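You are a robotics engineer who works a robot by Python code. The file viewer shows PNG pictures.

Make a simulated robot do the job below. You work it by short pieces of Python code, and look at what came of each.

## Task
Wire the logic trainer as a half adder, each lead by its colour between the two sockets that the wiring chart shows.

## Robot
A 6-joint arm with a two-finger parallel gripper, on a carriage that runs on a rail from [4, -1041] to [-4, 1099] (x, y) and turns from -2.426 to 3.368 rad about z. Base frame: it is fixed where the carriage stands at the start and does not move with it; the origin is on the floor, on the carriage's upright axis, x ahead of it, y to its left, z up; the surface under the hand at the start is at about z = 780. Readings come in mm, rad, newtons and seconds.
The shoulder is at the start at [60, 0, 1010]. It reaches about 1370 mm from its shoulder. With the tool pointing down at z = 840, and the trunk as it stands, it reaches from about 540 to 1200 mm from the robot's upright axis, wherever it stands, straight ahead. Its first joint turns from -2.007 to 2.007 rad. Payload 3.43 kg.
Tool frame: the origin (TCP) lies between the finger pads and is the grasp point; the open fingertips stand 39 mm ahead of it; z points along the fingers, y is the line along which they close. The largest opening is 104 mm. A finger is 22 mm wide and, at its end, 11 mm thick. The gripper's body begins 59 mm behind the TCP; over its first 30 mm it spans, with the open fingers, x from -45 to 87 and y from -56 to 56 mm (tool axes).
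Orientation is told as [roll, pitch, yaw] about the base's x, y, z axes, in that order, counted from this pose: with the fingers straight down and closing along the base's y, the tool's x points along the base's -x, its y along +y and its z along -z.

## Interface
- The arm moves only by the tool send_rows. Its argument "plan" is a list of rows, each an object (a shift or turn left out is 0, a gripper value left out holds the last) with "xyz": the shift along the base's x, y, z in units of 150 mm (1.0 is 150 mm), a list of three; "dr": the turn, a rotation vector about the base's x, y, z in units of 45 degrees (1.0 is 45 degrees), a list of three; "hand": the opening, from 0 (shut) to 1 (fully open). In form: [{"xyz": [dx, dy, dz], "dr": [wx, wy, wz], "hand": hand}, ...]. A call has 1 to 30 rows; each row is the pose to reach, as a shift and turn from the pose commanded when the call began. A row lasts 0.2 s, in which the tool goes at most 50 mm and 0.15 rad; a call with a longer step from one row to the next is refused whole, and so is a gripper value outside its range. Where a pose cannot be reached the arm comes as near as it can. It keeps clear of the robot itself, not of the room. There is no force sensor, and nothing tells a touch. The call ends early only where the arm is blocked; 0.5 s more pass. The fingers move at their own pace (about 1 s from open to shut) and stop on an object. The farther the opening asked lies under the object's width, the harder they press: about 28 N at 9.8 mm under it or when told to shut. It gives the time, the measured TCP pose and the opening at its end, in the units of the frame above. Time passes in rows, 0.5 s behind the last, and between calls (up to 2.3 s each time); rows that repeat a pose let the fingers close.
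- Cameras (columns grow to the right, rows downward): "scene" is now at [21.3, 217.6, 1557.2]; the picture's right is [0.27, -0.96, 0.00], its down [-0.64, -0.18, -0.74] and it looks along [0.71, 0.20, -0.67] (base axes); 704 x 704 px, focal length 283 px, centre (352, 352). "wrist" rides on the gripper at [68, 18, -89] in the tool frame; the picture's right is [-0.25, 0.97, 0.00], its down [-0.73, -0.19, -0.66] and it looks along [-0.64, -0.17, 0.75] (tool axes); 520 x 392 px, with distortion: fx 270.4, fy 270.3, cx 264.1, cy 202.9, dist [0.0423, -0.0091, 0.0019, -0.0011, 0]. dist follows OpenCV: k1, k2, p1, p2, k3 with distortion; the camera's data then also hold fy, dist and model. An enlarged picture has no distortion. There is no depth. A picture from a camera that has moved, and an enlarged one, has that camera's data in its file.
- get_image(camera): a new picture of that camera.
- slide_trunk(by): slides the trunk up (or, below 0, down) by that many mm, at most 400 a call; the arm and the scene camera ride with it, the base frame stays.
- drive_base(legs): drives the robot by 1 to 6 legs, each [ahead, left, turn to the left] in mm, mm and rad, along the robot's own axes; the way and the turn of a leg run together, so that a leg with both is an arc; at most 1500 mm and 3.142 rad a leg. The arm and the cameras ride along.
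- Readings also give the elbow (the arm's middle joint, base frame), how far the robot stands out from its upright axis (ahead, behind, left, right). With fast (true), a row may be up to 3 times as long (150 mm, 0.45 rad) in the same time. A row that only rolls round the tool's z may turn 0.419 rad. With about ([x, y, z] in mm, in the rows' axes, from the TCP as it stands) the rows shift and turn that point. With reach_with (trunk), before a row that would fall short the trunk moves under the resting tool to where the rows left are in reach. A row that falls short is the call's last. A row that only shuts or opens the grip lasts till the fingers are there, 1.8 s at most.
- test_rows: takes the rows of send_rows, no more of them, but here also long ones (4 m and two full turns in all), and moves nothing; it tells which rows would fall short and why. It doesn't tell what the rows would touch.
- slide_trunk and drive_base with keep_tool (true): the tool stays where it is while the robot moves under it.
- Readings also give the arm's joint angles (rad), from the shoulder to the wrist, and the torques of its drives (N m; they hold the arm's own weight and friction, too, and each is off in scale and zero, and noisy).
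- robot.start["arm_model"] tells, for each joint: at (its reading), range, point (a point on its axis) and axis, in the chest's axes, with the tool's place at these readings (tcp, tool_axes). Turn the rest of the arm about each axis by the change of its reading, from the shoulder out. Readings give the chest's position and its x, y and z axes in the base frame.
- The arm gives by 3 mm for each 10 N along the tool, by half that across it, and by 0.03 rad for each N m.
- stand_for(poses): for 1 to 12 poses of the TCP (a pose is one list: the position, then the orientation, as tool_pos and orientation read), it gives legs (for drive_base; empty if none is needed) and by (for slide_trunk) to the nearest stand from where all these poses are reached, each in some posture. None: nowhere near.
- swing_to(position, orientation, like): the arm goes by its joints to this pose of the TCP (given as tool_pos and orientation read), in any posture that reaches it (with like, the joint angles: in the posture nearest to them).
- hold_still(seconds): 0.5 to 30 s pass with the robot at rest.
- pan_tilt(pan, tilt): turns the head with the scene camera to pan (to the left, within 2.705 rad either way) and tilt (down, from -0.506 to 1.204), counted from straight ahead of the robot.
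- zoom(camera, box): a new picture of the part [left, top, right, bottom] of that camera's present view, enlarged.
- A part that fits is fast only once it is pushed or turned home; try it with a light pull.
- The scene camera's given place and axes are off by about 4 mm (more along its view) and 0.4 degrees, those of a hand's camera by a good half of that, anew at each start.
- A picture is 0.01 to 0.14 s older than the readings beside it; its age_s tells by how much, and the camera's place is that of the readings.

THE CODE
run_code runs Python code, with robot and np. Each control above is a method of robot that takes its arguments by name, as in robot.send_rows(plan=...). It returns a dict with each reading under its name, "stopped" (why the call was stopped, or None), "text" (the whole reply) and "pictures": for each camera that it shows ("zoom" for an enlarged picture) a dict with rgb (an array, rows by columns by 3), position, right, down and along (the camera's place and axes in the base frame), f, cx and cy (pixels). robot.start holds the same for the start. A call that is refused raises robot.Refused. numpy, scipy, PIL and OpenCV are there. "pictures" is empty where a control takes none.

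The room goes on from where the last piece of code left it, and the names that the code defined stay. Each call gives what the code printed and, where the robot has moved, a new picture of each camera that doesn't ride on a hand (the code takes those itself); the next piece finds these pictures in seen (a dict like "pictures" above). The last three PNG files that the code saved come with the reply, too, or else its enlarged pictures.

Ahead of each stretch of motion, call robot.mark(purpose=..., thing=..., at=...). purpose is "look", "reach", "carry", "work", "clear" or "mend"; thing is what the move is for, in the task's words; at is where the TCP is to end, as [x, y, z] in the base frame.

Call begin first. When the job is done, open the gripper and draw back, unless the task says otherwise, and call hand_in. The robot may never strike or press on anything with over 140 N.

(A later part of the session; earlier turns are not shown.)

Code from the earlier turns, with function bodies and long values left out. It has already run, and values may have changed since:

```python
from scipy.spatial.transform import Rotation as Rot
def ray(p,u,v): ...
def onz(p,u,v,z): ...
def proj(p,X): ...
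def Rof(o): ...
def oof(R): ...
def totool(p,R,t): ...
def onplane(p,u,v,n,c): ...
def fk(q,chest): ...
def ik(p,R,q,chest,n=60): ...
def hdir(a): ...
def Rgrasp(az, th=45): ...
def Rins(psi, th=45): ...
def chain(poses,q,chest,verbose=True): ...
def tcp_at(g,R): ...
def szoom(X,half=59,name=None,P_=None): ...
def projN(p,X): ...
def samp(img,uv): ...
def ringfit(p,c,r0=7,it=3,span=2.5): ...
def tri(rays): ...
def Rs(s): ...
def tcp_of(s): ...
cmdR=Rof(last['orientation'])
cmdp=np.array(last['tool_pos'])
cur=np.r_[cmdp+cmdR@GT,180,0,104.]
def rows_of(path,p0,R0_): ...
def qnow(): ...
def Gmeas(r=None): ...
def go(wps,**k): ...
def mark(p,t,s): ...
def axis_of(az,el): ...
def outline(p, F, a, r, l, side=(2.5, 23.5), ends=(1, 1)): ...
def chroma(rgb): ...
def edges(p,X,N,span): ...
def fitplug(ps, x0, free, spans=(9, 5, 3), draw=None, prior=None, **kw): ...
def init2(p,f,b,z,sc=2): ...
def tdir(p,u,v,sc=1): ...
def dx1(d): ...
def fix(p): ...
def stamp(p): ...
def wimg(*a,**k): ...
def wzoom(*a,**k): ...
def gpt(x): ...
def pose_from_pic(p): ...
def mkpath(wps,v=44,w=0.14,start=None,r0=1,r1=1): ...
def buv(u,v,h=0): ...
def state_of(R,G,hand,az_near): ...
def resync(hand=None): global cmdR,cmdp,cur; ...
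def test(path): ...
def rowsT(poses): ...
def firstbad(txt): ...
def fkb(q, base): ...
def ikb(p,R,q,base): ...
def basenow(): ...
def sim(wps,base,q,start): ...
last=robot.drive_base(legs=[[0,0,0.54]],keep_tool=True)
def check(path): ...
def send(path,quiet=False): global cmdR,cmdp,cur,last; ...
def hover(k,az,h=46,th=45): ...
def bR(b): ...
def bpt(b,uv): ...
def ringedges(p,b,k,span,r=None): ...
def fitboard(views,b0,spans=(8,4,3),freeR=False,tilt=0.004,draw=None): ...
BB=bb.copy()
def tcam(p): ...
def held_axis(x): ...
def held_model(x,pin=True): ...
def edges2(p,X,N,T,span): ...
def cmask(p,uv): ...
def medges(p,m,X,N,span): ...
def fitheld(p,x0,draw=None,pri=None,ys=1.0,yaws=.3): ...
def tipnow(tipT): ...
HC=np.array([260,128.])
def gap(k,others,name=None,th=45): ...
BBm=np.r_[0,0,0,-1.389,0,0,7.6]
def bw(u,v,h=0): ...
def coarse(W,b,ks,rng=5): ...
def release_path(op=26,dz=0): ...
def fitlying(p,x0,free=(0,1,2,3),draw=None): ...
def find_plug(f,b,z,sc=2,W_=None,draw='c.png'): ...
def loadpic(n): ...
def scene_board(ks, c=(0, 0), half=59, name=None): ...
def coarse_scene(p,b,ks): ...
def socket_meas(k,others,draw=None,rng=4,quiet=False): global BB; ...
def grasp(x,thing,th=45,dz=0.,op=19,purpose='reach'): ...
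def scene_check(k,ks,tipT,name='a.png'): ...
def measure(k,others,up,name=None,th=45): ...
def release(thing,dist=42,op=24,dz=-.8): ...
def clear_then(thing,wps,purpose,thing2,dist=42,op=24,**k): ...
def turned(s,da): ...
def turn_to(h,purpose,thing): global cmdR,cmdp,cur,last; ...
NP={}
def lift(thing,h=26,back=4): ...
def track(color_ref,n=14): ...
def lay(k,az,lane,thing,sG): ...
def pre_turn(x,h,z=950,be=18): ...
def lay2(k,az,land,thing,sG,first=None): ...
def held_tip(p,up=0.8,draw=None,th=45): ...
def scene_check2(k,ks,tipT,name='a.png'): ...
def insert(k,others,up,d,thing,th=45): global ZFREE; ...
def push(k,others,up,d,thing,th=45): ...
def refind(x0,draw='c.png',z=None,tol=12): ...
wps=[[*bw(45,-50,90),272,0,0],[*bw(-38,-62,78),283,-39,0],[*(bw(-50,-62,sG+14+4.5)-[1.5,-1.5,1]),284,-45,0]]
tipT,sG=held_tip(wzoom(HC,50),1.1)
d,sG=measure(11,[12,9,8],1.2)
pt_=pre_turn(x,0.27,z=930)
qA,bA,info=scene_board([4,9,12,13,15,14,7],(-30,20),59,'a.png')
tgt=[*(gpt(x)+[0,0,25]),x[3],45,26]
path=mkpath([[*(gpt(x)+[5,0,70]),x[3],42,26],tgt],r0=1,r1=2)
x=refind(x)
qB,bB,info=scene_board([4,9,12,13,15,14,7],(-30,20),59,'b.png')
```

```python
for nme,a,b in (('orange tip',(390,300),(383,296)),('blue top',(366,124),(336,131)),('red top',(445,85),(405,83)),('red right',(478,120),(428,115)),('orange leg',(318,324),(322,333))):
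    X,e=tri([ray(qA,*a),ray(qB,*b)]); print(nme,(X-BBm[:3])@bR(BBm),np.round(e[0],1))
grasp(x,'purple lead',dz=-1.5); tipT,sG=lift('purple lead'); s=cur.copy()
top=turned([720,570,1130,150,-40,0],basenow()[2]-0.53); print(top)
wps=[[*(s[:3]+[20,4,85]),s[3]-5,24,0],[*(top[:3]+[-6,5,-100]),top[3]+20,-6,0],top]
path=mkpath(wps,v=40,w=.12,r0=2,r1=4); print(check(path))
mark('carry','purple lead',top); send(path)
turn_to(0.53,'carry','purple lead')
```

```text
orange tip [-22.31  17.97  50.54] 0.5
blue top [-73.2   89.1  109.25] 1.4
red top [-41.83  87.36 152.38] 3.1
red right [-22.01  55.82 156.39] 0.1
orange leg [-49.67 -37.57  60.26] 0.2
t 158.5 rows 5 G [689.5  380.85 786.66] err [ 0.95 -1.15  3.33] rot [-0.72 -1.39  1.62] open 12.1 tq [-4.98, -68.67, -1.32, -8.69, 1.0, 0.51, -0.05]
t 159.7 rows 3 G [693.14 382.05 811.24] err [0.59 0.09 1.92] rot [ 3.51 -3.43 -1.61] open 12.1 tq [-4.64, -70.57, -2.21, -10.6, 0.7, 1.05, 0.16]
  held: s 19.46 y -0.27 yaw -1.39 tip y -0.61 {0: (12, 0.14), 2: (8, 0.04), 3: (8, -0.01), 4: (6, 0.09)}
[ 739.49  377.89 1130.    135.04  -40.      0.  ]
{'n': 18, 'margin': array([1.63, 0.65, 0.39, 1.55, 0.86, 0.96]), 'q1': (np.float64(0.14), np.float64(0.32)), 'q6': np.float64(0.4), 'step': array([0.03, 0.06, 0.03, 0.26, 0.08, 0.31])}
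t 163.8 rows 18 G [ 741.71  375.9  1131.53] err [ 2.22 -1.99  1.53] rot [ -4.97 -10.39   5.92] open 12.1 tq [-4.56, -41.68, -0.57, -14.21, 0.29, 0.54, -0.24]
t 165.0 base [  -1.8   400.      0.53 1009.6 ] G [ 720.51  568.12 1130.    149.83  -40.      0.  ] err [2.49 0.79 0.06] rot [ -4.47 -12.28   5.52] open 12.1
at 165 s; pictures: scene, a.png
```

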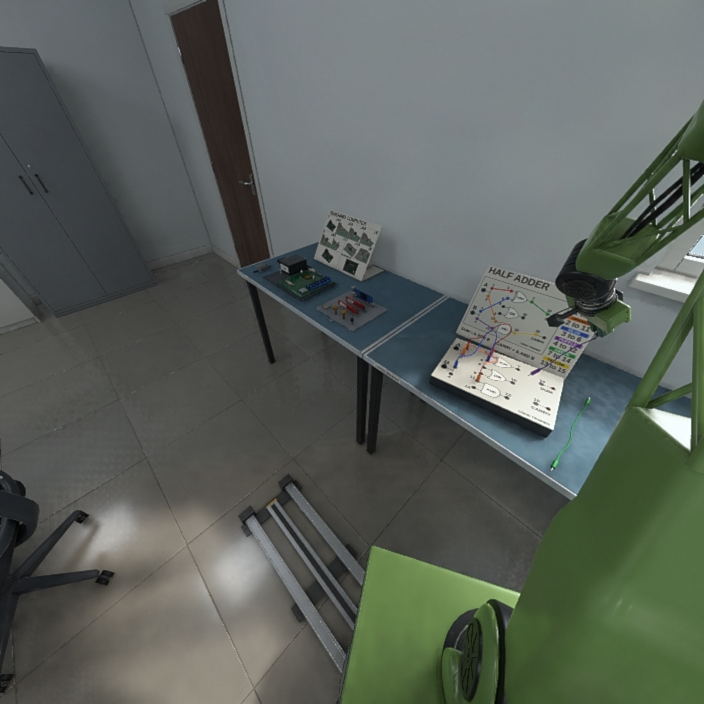

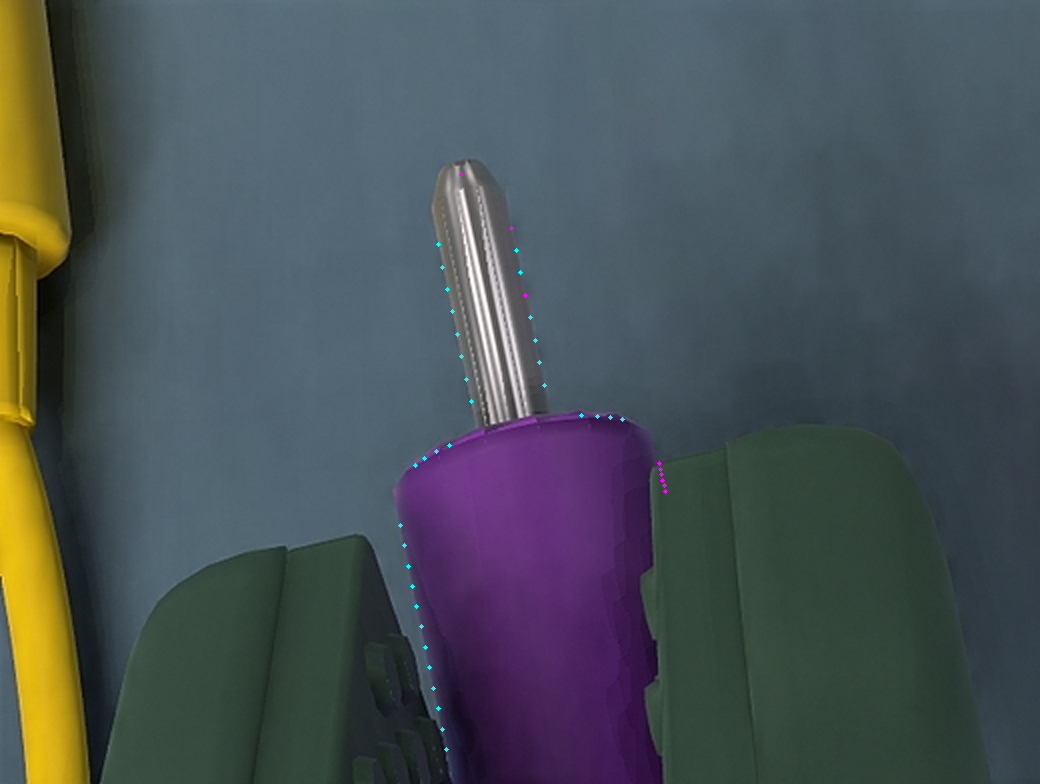

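```python
robot.hold_still(seconds=2.0)
wps=[[*bw(140,-66,290),140,-44,0],[*bw(102,-70,254),133,-45,0],[*bw(-35,-84,150),129,-45,0],[*bw(-112,-84,70),128,-45,0],[*(bw(-135,-82,sG+14+4.5)-[2,-1.5,1.5]),128,-45,0]]
path=mkpath(wps,v=32,r0=4,r1=4); print(check(path))
mark('carry','purple lead',wps[-1]); send(path)
d,sG=measure(4,[3,12,11,9],1.7,'b.png'); W=wimg('c.png'); tipT,sG=held_tip(wzoom(HC,50),1.7)
szoom(bw(-20,-20,20),66,'a.png');
```

```text
{'n': 18, 'margin': array([1.62, 0.65, 0.37, 1.53, 1.11, 0.28]), 'q1': (np.float64(-0.34), np.float64(0.13)), 'q6': np.float64(0.58), 'step': array([0.04, 0.04, 0.02, 0.04, 0.07, 0.09])}
t 173.8 rows 18 G [630.35 849.7  867.16] err [2.41 0.83 0.39] rot [-11.85 -10.17   2.28] open 12.1 tq [-6.22, -66.2, -0.81, -9.3, 0.29, 0.93, 0.01]
socket 4 [627.65 848.7  829.38] dev [ 0.12  2.16 -0.53] tilt [ 1.69 -1.71] r 7.61 {4: (46, 0.45), 3: (34, 0.3), 12: (48, 0.13), 11: (2, 0.29), 9: (17, 0.31)}
  held: s 19.35 y 0.01 yaw -0.83 tip y -0.20 {0: (12, 0.04), 2: (8, -0.08), 3: (8, -0.08), 4: (8, 0.08)}
  lateral [ 0.58 -0.99] depth in -4.02
  held: s 19.34 y 0.01 yaw -0.84 tip y -0.20 {0: (12, 0.01), 2: (8, -0.11), 3: (8, -0.01), 4: (8, 0.07)}
at 175 s; pictures: scene, b.png, c.png, a.png
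```

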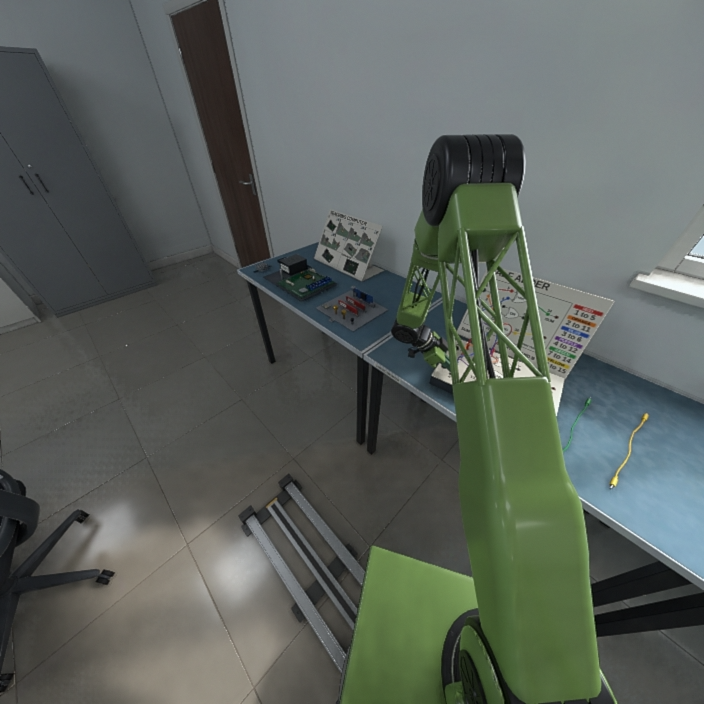

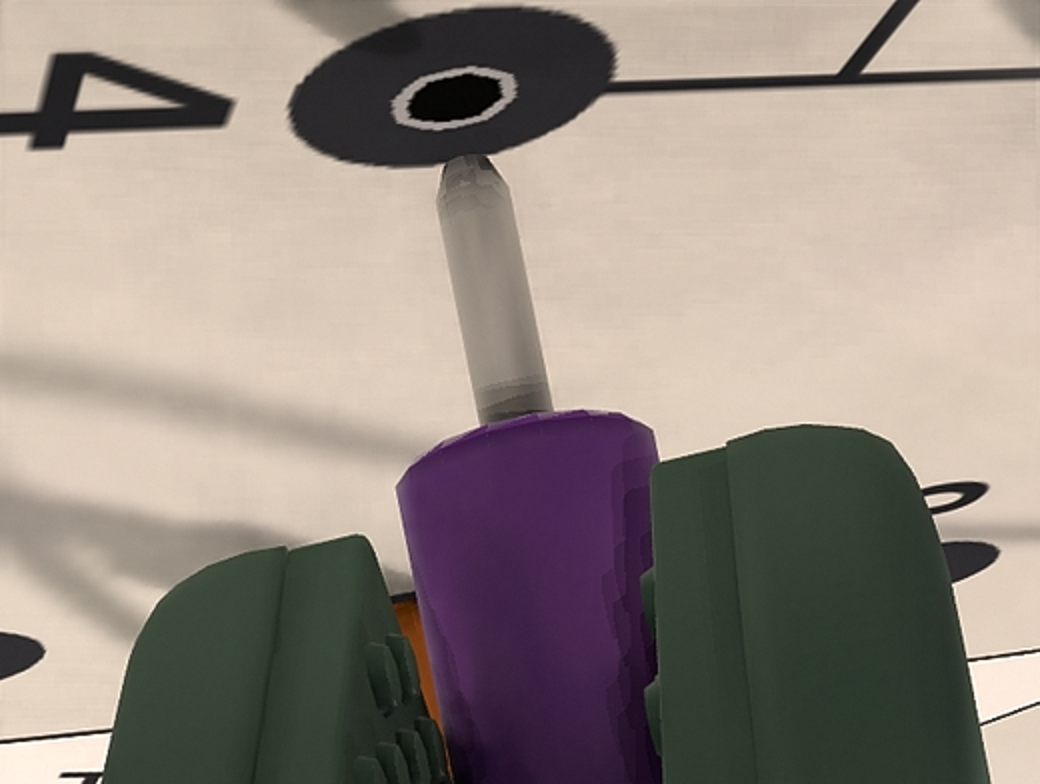

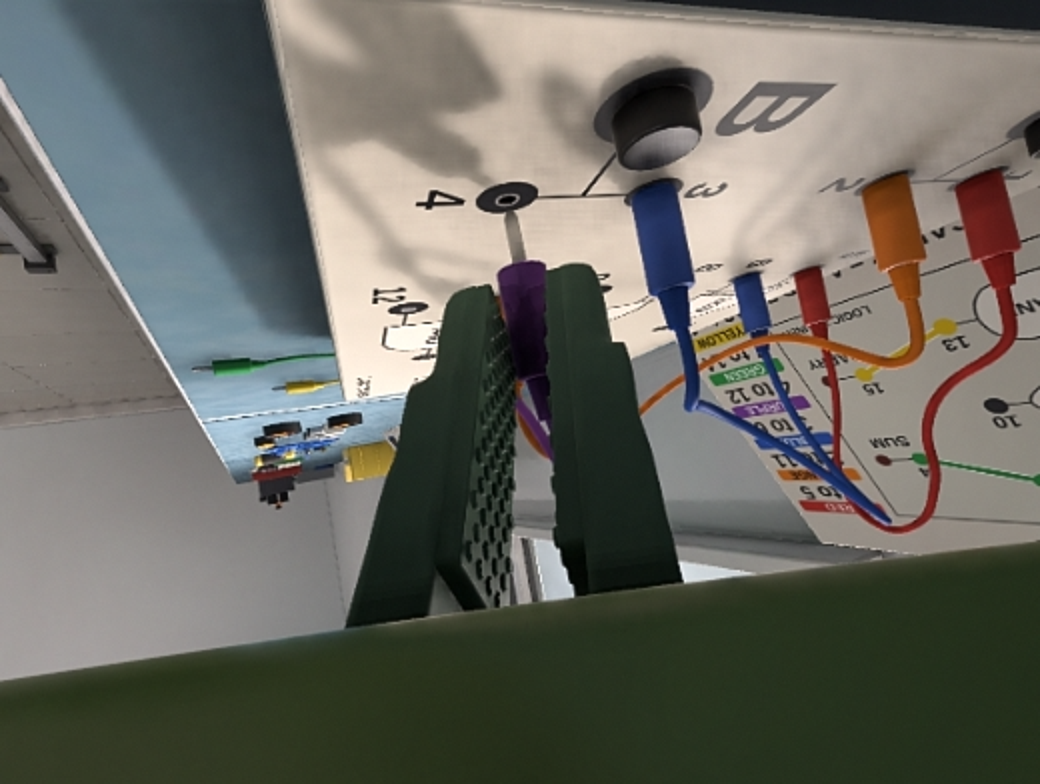

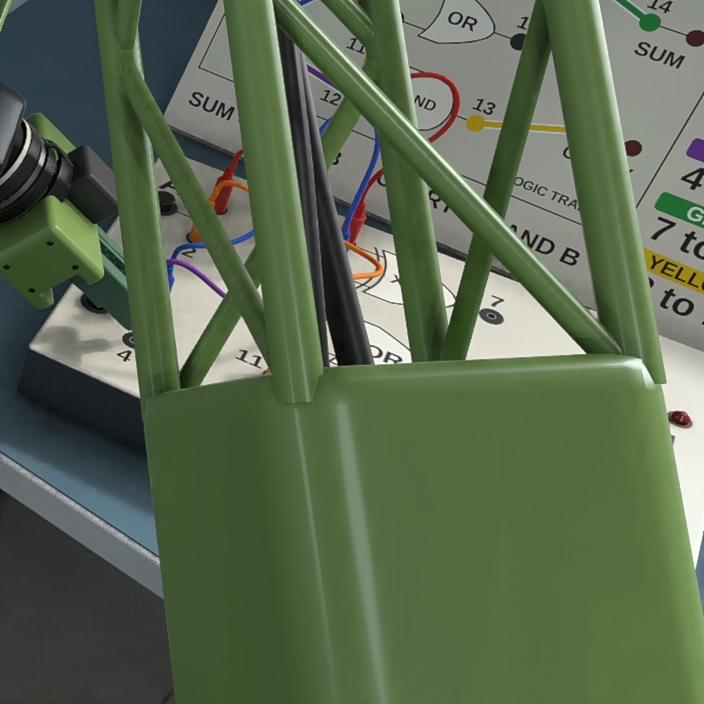

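```python
d,sG=measure(4,[3,12,2,6],1.7)
insert(4,[3,12,2,6],1.7,d,'purple lead')
```

```text
socket 4 [627.69 848.68 829.29] dev [ 0.16  2.14 -0.62] tilt [ 0.84 -2.51] r 7.61 {4: (47, 0.38), 3: (34, 0.25), 12: (48, 0.1), 2: (20, 0.11), 6: (34, 0.06)}
  held: s 19.35 y 0.01 yaw -0.83 tip y -0.19 {0: (12, 0.02), 2: (8, -0.08), 3: (8, -0.02), 4: (8, 0.08)}
  lateral [ 0.61 -1.01] depth in -4.11
t 176.1 rows 3 G [629.75 848.1  860.56] err [1.2  0.24 1.6 ] rot [-11.85 -10.17   2.28] open 12.1 tq [-4.78, -63.73, 0.26, -8.41, 0.45, 0.57, 0.01]
socket 4 [627.61 848.84 828.65] dev [-1.12  1.71 -0.05] tilt [ 2.52 -2.17] r 7.61 {4: (43, 0.33), 3: (33, 0.17), 12: (48, 0.1), 2: (20, 0.11), 6: (34, 0.09)}
  held: s 19.38 y 0.04 yaw -0.74 tip y -0.14 {0: (12, 0.22), 2: (8, -0.01), 3: (8, -0.12), 4: (8, 0.28)}
  lateral [-0.12  0.13] depth in 3.10
t 177.1 rows 4 G [630.31 846.98 850.98] err [ 1.76 -0.88  6.08] rot [-15.66 -16.67   3.15] open 12.1 tq [-7.39, -55.43, -0.93, -6.96, 1.16, -1.9, -0.09]
socket 4 [627.83 848.77 825.14] dev [-0.34  0.52  0.92] tilt [ 3.26 -1.62] r 7.60 {4: (33, 0.31), 3: (21, 0.25), 12: (48, 0.09), 2: (21, 0.12), 6: (34, 0.08)}
  held: s 19.42 y 0.11 yaw -0.28 tip y 0.04 {0: (12, 0.04), 2: (8, -0.05)}
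  lateral [-0.26  0.07] depth in 13.69
overtravel 4.1
t 177.5 rows 1 G [630.4  846.9  851.03] err [ 1.85 -0.96  0.68] rot [-14.99 -12.65   4.29] open 12.1 tq [-5.5, -66.56, 1.03, -9.33, 0.25, 1.32, -0.02]
socket 4 [627.76 848.76 830.56] dev [-0.33  0.43  0.94] tilt [3.2 0.2] r 7.60 {4: (33, 0.26), 3: (21, 0.22), 12: (48, 0.08), 2: (21, 0.07), 6: (34, 0.06)}
  held: s 19.42 y 0.12 yaw -0.26 tip y 0.05 {0: (12, 0.03), 2: (7, -0.05)}
  lateral [-0.2   0.03] depth in 13.66
at 178 s; pictures: scene, a.png, b.png
```

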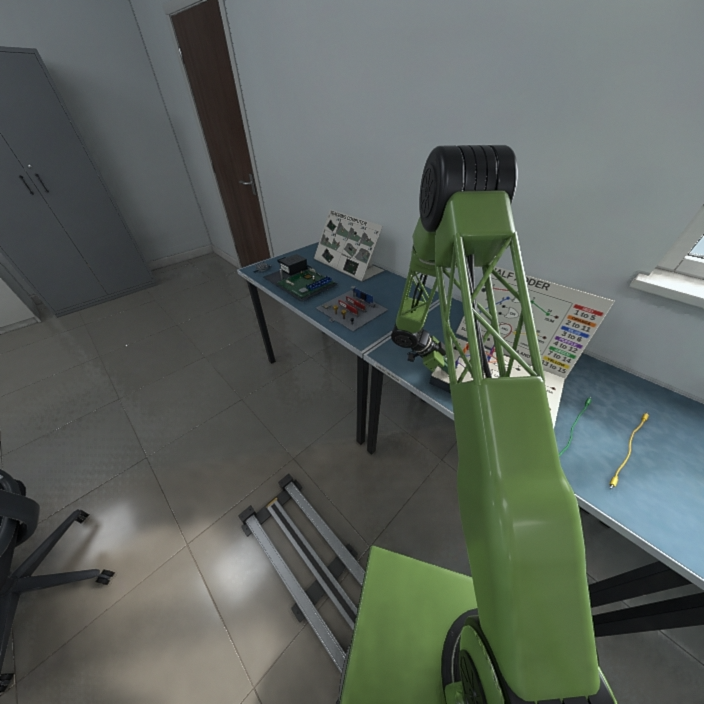

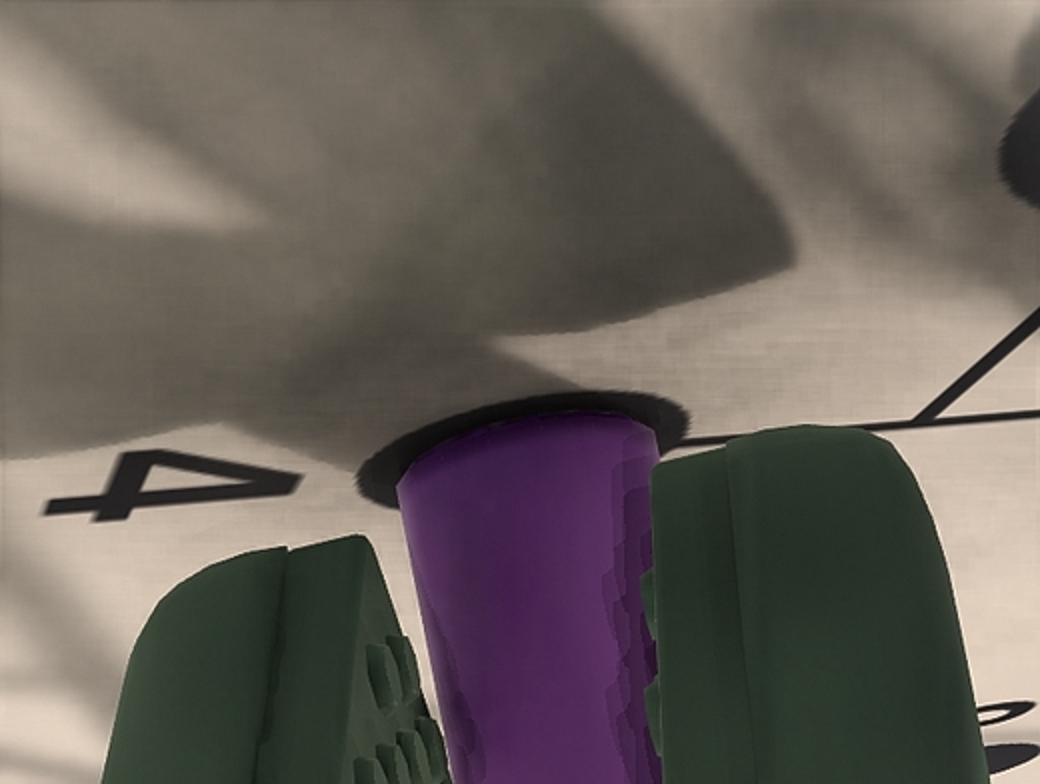

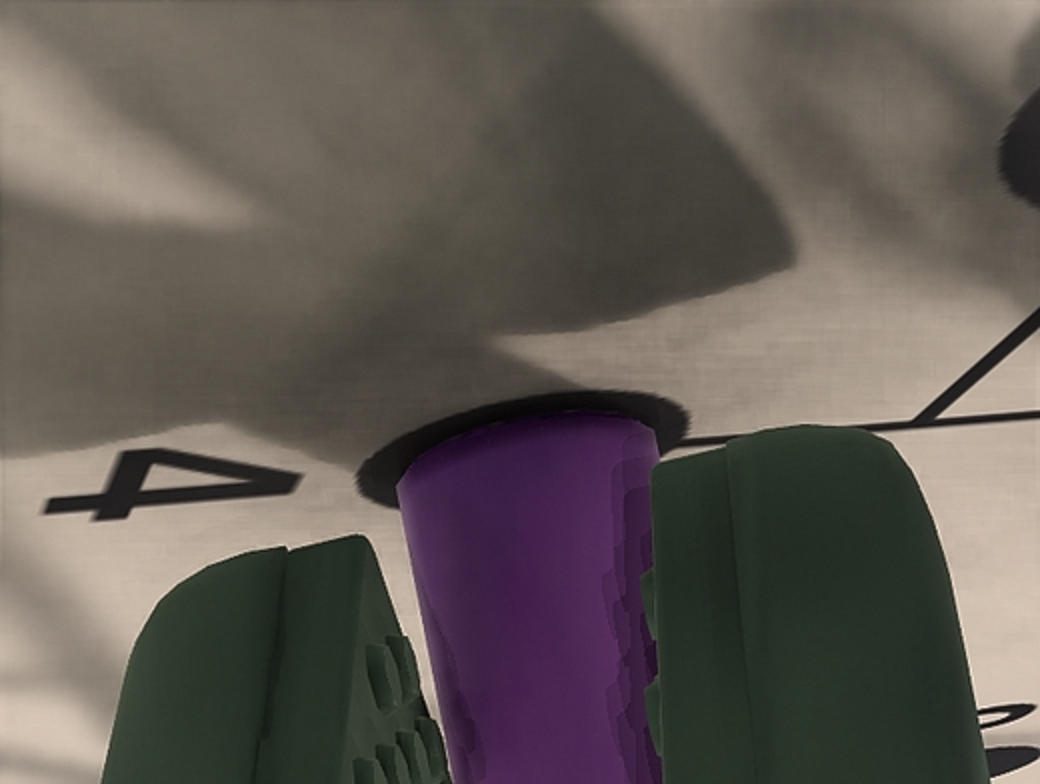

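```python
s=cur.copy(); s[2]-=.8; s[5]=24
back=s.copy(); back[:3]+=hdir(s[3])*14+[0,0,42]; back[4]=-41
wps=[back,[*bw(-115,-88,125),150,-20,28],[*bw(-10,-70,135),218,12,28],[*bw(112,-38,62),290,45,28]]
path=np.vstack([[s],mkpath(wps,start=s,r0=2,r1=2)]); path[4:,5]=28; path[:4,5]=24; print(check(path))
mark('clear','purple lead',path[3]); send(path[:4])
err=Rot.from_matrix(Rof(last['orientation'])@cmdR.T).as_rotvec(); cmdR=Rot.from_rotvec(err*.65).as_matrix()@cmdR; cmdp=cmdp+[1.5,-.5,1]
mark('reach','purple lead',path[-1]); send(path[4:])
W=wimg('a.png'); szoom(bw(0,0,20),66,'b.png');
```

```text
{'n': 28, 'margin': array([1.62, 0.87, 0.47, 1.73, 1.05, 0.25]), 'q1': (np.float64(-0.34), np.float64(0.07)), 'q6': np.float64(0.4), 'step': array([0.04, 0.07, 0.04, 0.18, 0.1 , 0.33])}
t 179.0 rows 4 G [622.58 851.77 919.83] err [ 1.54 -2.13 -0.07] rot [-7.64 -8.93  3.32] open 23.5 tq [-4.98, -63.59, 0.03, -10.99, 0.04, 0.86, -0.26]
t 184.4 rows 24 G [717.39 613.32 891.24] err [-0.47  0.93 -1.06] rot [ 3.89  2.17 -1.57] open 27.6 tq [-4.69, -59.9, -2.5, -9.1, 0.16, 1.16, 0.0]
at 184 s; pictures: scene, a.png, b.png
```

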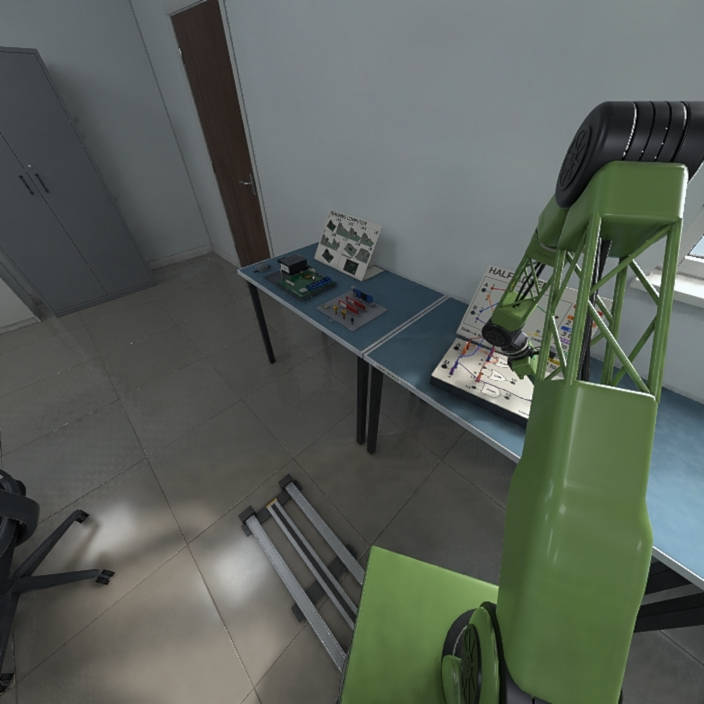

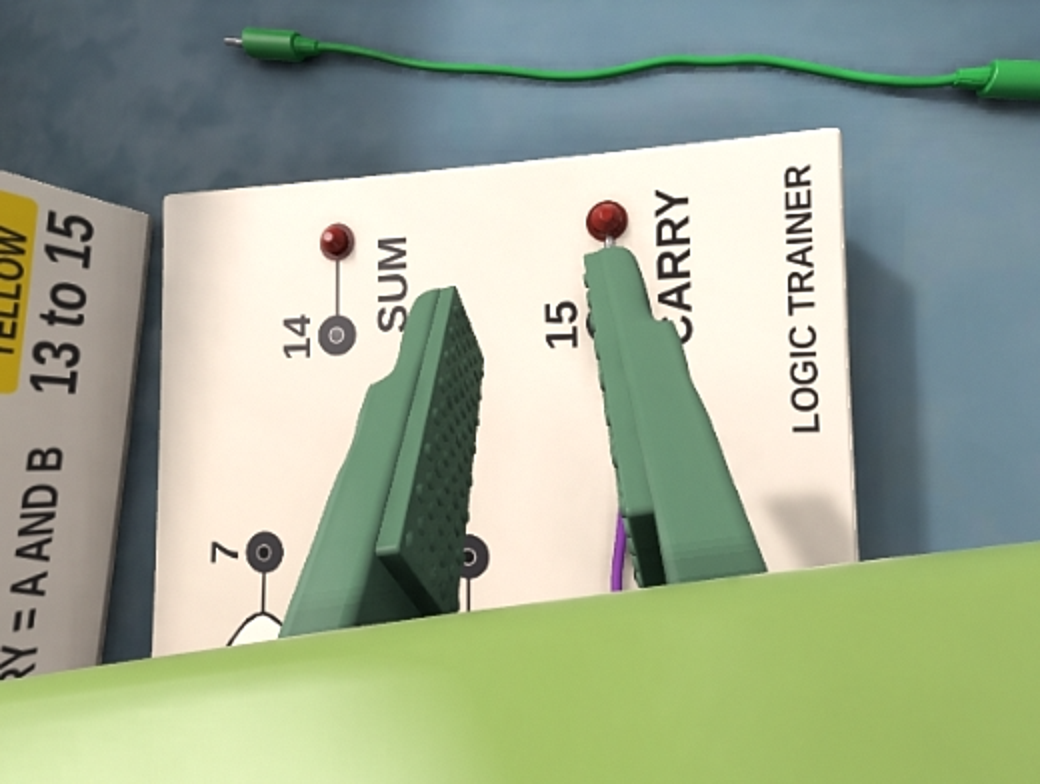

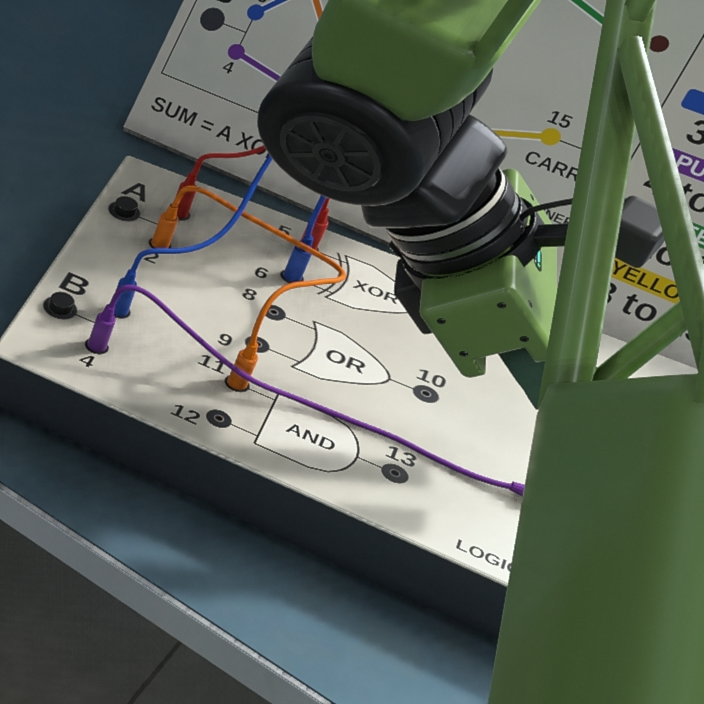

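```python
X,W=socket_meas(14,[7,10])
tip=onz(W,609/2,238/2,X[2]+6); print((tip-BB[:3])@bR(BB))
x=np.r_[tip-hdir(284)*14,284,0,6,25.85]
tgt=[*(gpt(x)+[0,0,21]),x[3],45,26]
mark('reach','purple lead',tgt); go([tgt],v=25,r0=1,r1=1)
X,W=socket_meas(14,[13,7,10]); W=wimg('a.png'); x=refind(x,z=X[2]+6)
```

```text
socket 14 [804.91 609.23 831.44] dev [-1.27 -0.09  0.08] tilt [ 0.12 -0.87] r 7.59 {14: (47, 0.21), 7: (47, 0.29), 10: (26, 0.22)}
[156.97 -52.93   6.09]
t 185.6 rows 3 G [701.72 597.63 857.02] err [-0.16 -0.92 -1.42] rot [6.03 2.24 2.15] open 25.9 tq [-5.61, -62.96, -0.08, -8.48, 0.36, 1.15, -0.07]
socket 14 [708.83 614.47 948.24] dev [-97.04   3.31 116.52] tilt [-0.  0.] r 7.60 {14: (0, None)}
Traceback (most recent call last):
  File "code63", line 6, in refind
    x=_refind(x0,draw,z); assert np.linalg.norm(x[:3]-np.array(x0)[:3])<tol and abs(x[3]-x0[3])<15,'fit strayed'; return x
  File "code32", line 6, in refind
    c=x0[:3]-axis_of(x0[3],0)*8; dist=np.linalg.norm(W['position']-c); p=wzoom(proj(W,c),max(44,270/dist*36))
                                                                         ~~~~~^^^^^^^^^^^^^^^^^^^^^^^^^^^^^^^
  File "code12", line 13, in wzoom
    def wzoom(*a,**k): return stamp(_wzoom(*a,**k))
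                                    ~~~~~~^^^^^^^^
  File "code8", line 48, in wzoom
    p=robot.zoom(camera='wrist',box=[float(u-hw),float(v-hh),float(u+hw),float(v+hh)])['pictures']['zoom']; p['tp']=np.array(last['tool_pos']); p['tR']=Rof(last['orientation'])
      ~~~~~~~~~~^^^^^^^^^^^^^^^^^^^^^^^^^^^^^^^^^^^^^^^^^^^^^^^^^^^^^^^^^^^^^^^^^^^^^^
Refused: -161.39595847403723 is not a number from 0 to 520
at 186 s; pictures: scene, a.png
```

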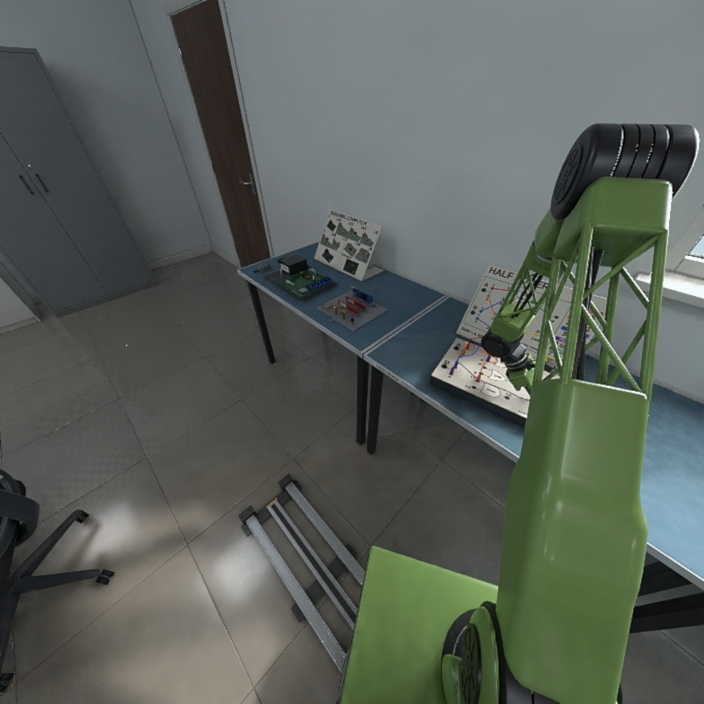

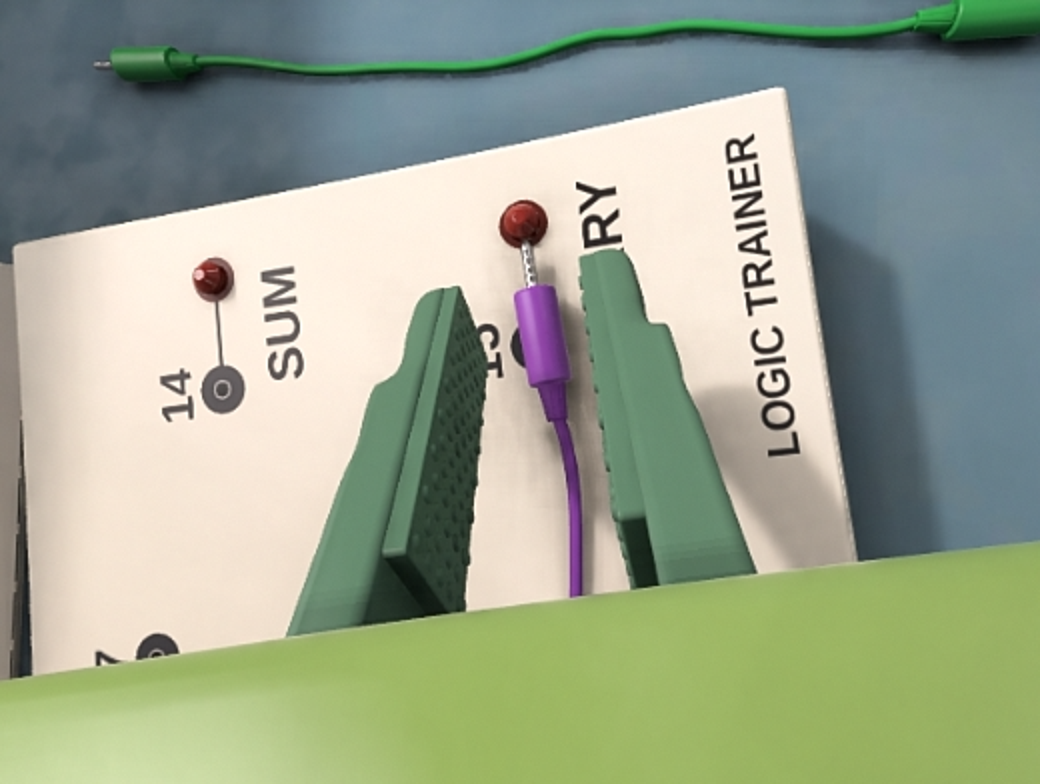

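```python
x0=x.copy(); x0[5]=5.92; xf=refind(x0); print(xf)
x=refind(xf,z=(xf[2]+837.5)/2)
```

```text
plug [707.32 579.21 837.75 283.82   0.     5.92  25.85] res 0.28 n 40 uv [142.73 -54.37   7.45]
[707.32 579.21 837.75 283.82   0.     6.    25.85]
plug [707.35 579.16 837.63 283.77   0.     5.97  25.85] res 0.29 n 40 uv [142.79 -54.36   7.33]
at 186 s; pictures: c.png
```

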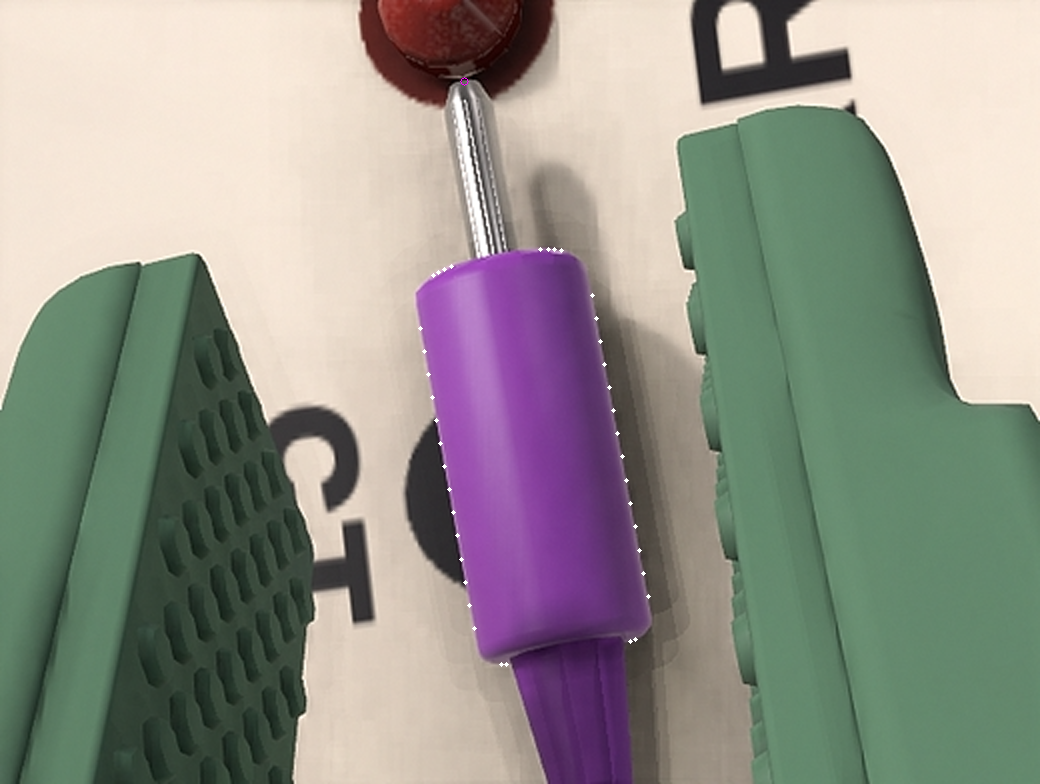

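```python
grasp(x,'purple lead',dz=-1.8)
tipT,sG=lift('purple lead')
wps=[[*bw(55,-78,90),285,0,0],[*bw(-38,-99,78),287,-39,0],[*bw(-50,-98,sG+14+5),287,-45,0]]
path=mkpath(wps,v=34,w=.12,r0=2,r1=3); print(check(path))
mark('carry','purple lead',wps[-1]); send(path)
d,sG=measure(12,[11,9,8],1.2,'b.png'); szoom(bw(-60,-30,40),56,'c.png'); tipT,sG=held_tip(wzoom(HC,50),1.2); scene_check2(12,[12,13],tipT)
```

```text
t 187.3 rows 5 G [702.17 598.47 834.53] err [-0.29 -0.6  -1.3 ] rot [ 4.23  5.41 -5.39] open 11.7 tq [-4.24, -63.04, -1.28, -7.12, 0.28, 0.4, 0.06]
t 188.3 rows 3 G [701.56 603.59 861.12] err [ 0.04  0.63 -0.7 ] rot [ 5.03  6.35 -5.09] open 11.7 tq [-5.37, -62.53, -0.36, -8.48, 0.03, 1.11, 0.05]
  held: s 20.35 y 0.14 yaw -0.12 tip y 0.11 {0: (12, 0.1), 1: (1, 0.88), 2: (8, 0.05), 3: (8, 0.03), 4: (8, 0.24)}
{'n': 17, 'margin': array([1.69, 0.91, 0.4 , 1.52, 1.15, 0.14]), 'q1': (np.float64(0.04), np.float64(0.27)), 'q6': np.float64(0.42), 'step': array([0.02, 0.04, 0.01, 0.28, 0.09, 0.28])}
t 192.2 rows 17 G [630.32 759.78 870.87] err [ 0.75 -1.1   1.23] rot [ 5.98 -0.37  2.37] open 11.7 tq [-5.99, -61.52, -0.77, -7.91, 0.6, 0.76, -0.02]
socket 12 [628.58 761.24 829.77] dev [-0.24 -0.74  0.7 ] tilt [-1.81  3.03] r 7.60 {12: (47, 0.22), 11: (32, 0.28), 9: (47, 0.21), 8: (47, 0.14)}
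  held: s 20.16 y 0.07 yaw -0.55 tip y -0.07 {0: (12, 0.37), 1: (1, 1.08), 2: (8, -0.08), 3: (8, -0.01), 4: (8, 0.02)}
  lateral [-1.42  1.29] depth in -5.71
  held: s 20.16 y 0.07 yaw -0.54 tip y -0.07 {0: (12, 0.33), 1: (1, 1.06), 2: (8, -0.07), 3: (8, -0.02), 4: (8, 0.01)}
at 192 s; pictures: scene, b.png, c.png, a.png
```

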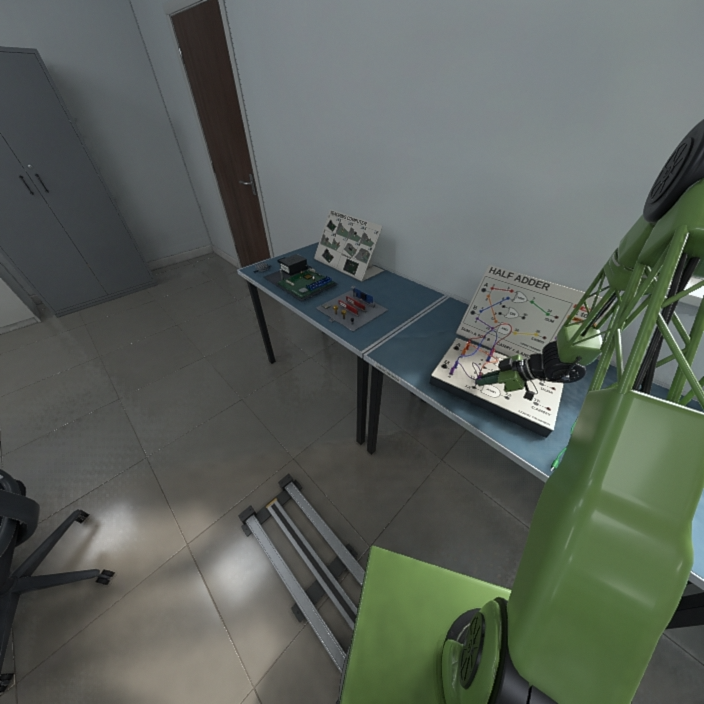

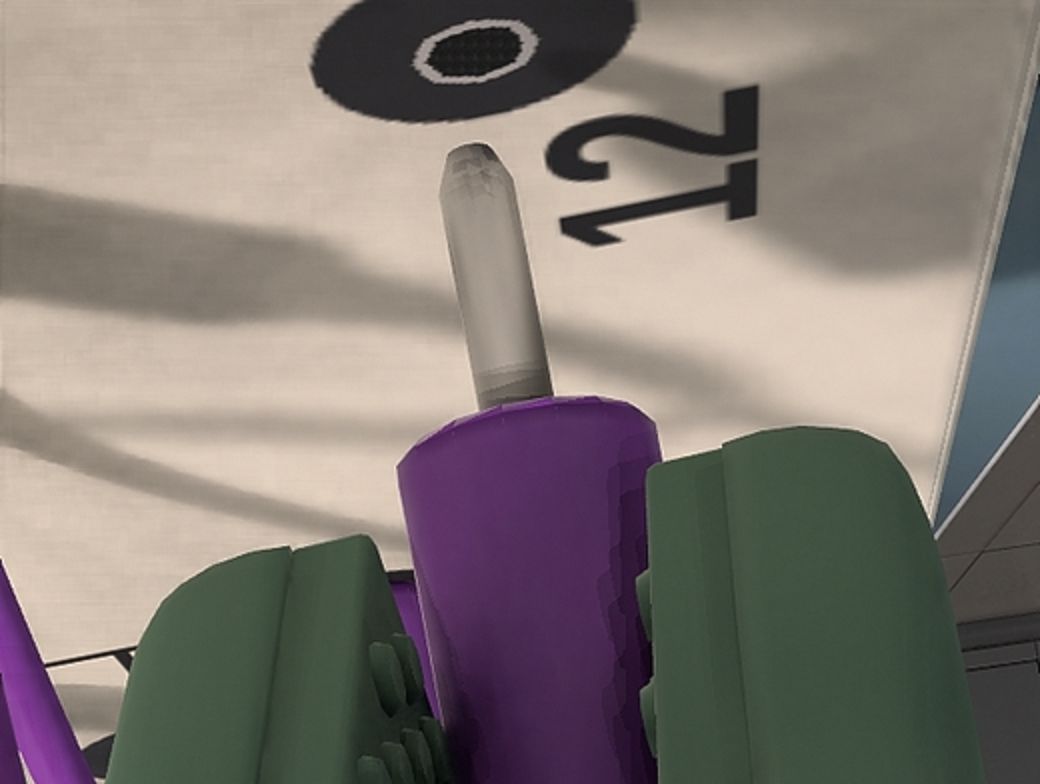

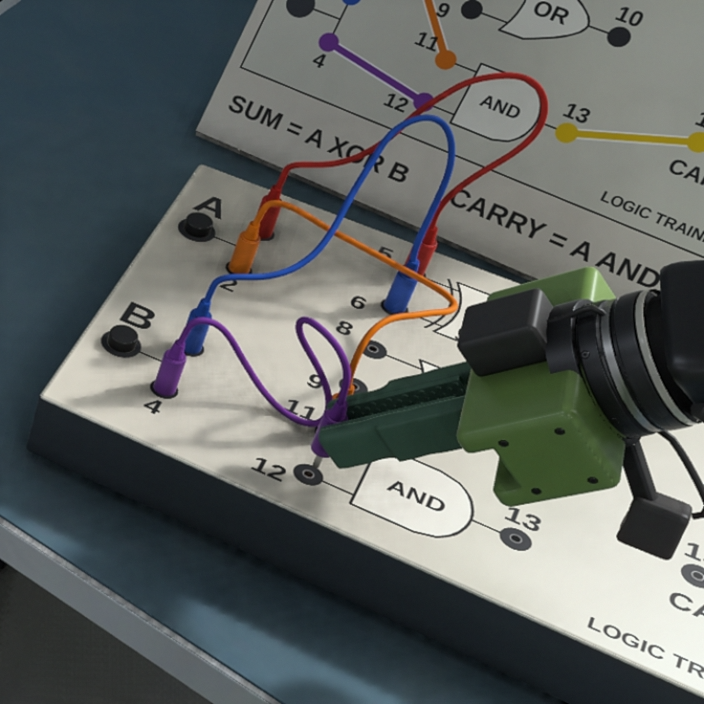

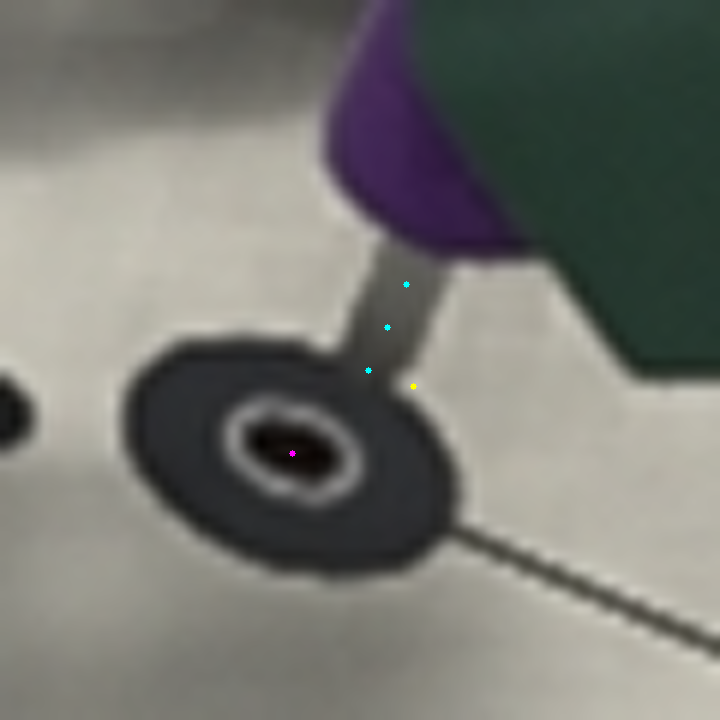

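```python
W=wimg('a.png'); szoom(bw(-55,-85,30),22,'b.png');
```

```text
at 192 s; pictures: a.png, b.png
```

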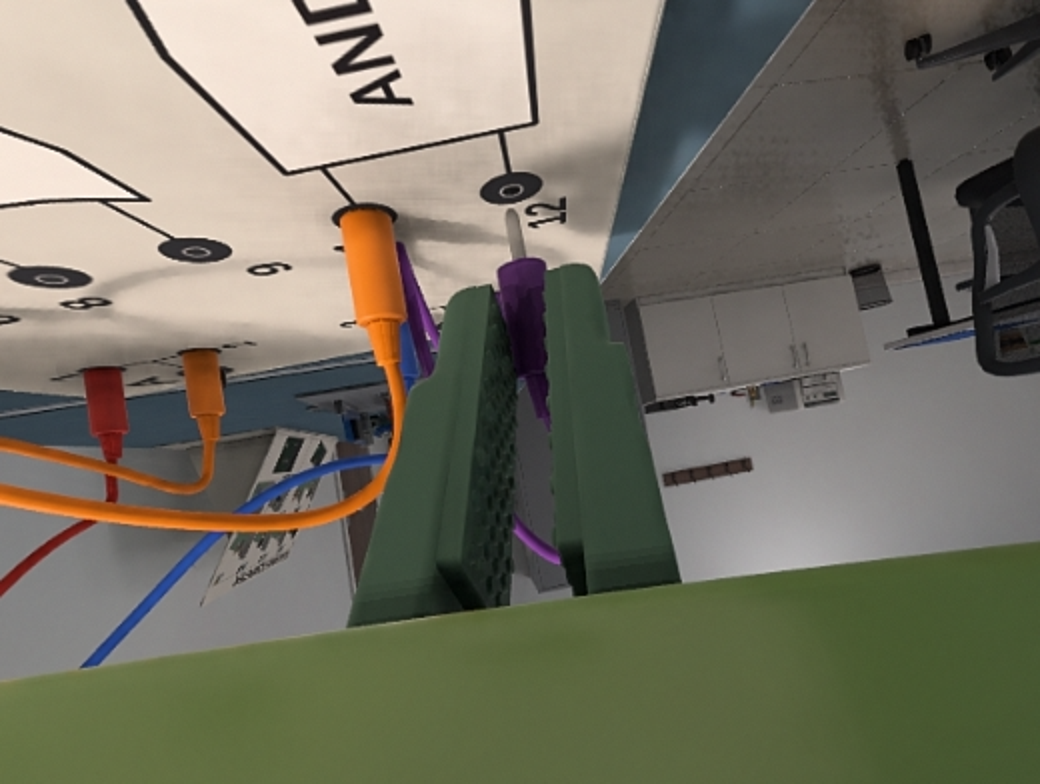

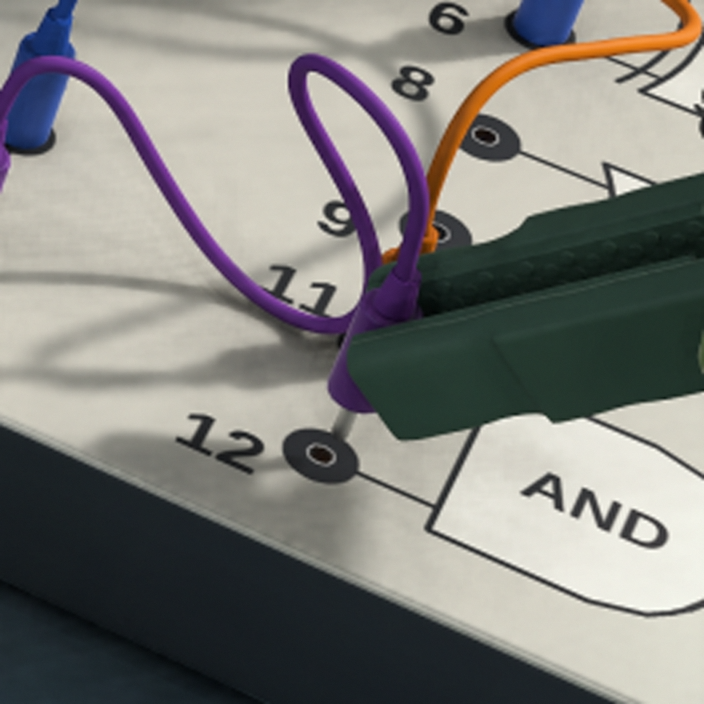

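```python
d,sG=measure(12,[11,9,8],1.2)
insert(12,[11,9,8],1.2,d,'purple lead')
```

```text
socket 12 [628.58 761.25 829.77] dev [-0.23 -0.73  0.69] tilt [-1.47  3.13] r 7.60 {12: (47, 0.22), 11: (32, 0.3), 9: (47, 0.21), 8: (47, 0.14)}
  held: s 20.16 y 0.07 yaw -0.55 tip y -0.07 {0: (12, 0.38), 1: (1, 1.07), 2: (8, -0.08), 3: (8, -0.04), 4: (8, 0.02)}
  lateral [-1.42  1.29] depth in -5.71
t 193.0 rows 3 G [628.32 761.78 860.88] err [ 0.17 -0.39  0.64] rot [ 6.39 -1.71  2.95] open 11.7 tq [-5.58, -60.86, 1.27, -6.14, 0.45, 0.99, -0.02]
socket 12 [628.76 761.05 829.84] dev [-0.64 -0.22  0.18] tilt [0.43 2.59] r 7.59 {12: (44, 0.18), 11: (32, 0.28), 9: (47, 0.14), 8: (47, 0.15)}
  held: s 20.23 y -0.00 yaw -0.69 tip y -0.17 {0: (12, 0.17), 1: (1, 0.91), 2: (8, -0.06), 3: (8, -0.1), 4: (6, -0.02)}
  lateral [ 0.03 -0.24] depth in 3.84
t 194.1 rows 4 G [628.52 761.64 851.8 ] err [ 0.37 -0.53  4.88] rot [13.08  0.36  1.94] open 11.7 tq [-5.88, -52.92, 0.48, -3.94, 0.11, -0.98, 0.03]
socket 12 [628.66 761.32 826.37] dev [-0.54 -0.09  0.94] tilt [0.09 3.84] r 7.61 {12: (32, 0.33), 11: (32, 0.17), 9: (48, 0.13), 8: (48, 0.12)}
  held: s 20.16 y 0.03 yaw -0.54 tip y -0.10 {0: (12, -0.06), 1: (1, -0.45), 2: (6, 0.05)}
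  lateral [ 0.07 -0.18] depth in 13.61
overtravel 3.4
t 194.5 rows 1 G [628.59 761.79 851.74] err [ 0.44 -0.38  0.12] rot [ 4.48 -2.32 -1.04] open 11.7 tq [-5.33, -64.8, -1.34, -5.06, 0.5, 2.16, -0.07]
socket 12 [628.7  761.11 831.03] dev [-0.43 -0.16  0.85] tilt [-0.67  1.94] r 7.61 {12: (32, 0.38), 11: (32, 0.25), 9: (48, 0.18), 8: (48, 0.16)}
  held: s 20.17 y 0.01 yaw -0.62 tip y -0.14 {0: (12, 0.01), 1: (1, 0.23), 2: (7, 0.08)}
  lateral [-0.02 -0.11] depth in 13.58
at 195 s; pictures: scene, a.png, b.png
```

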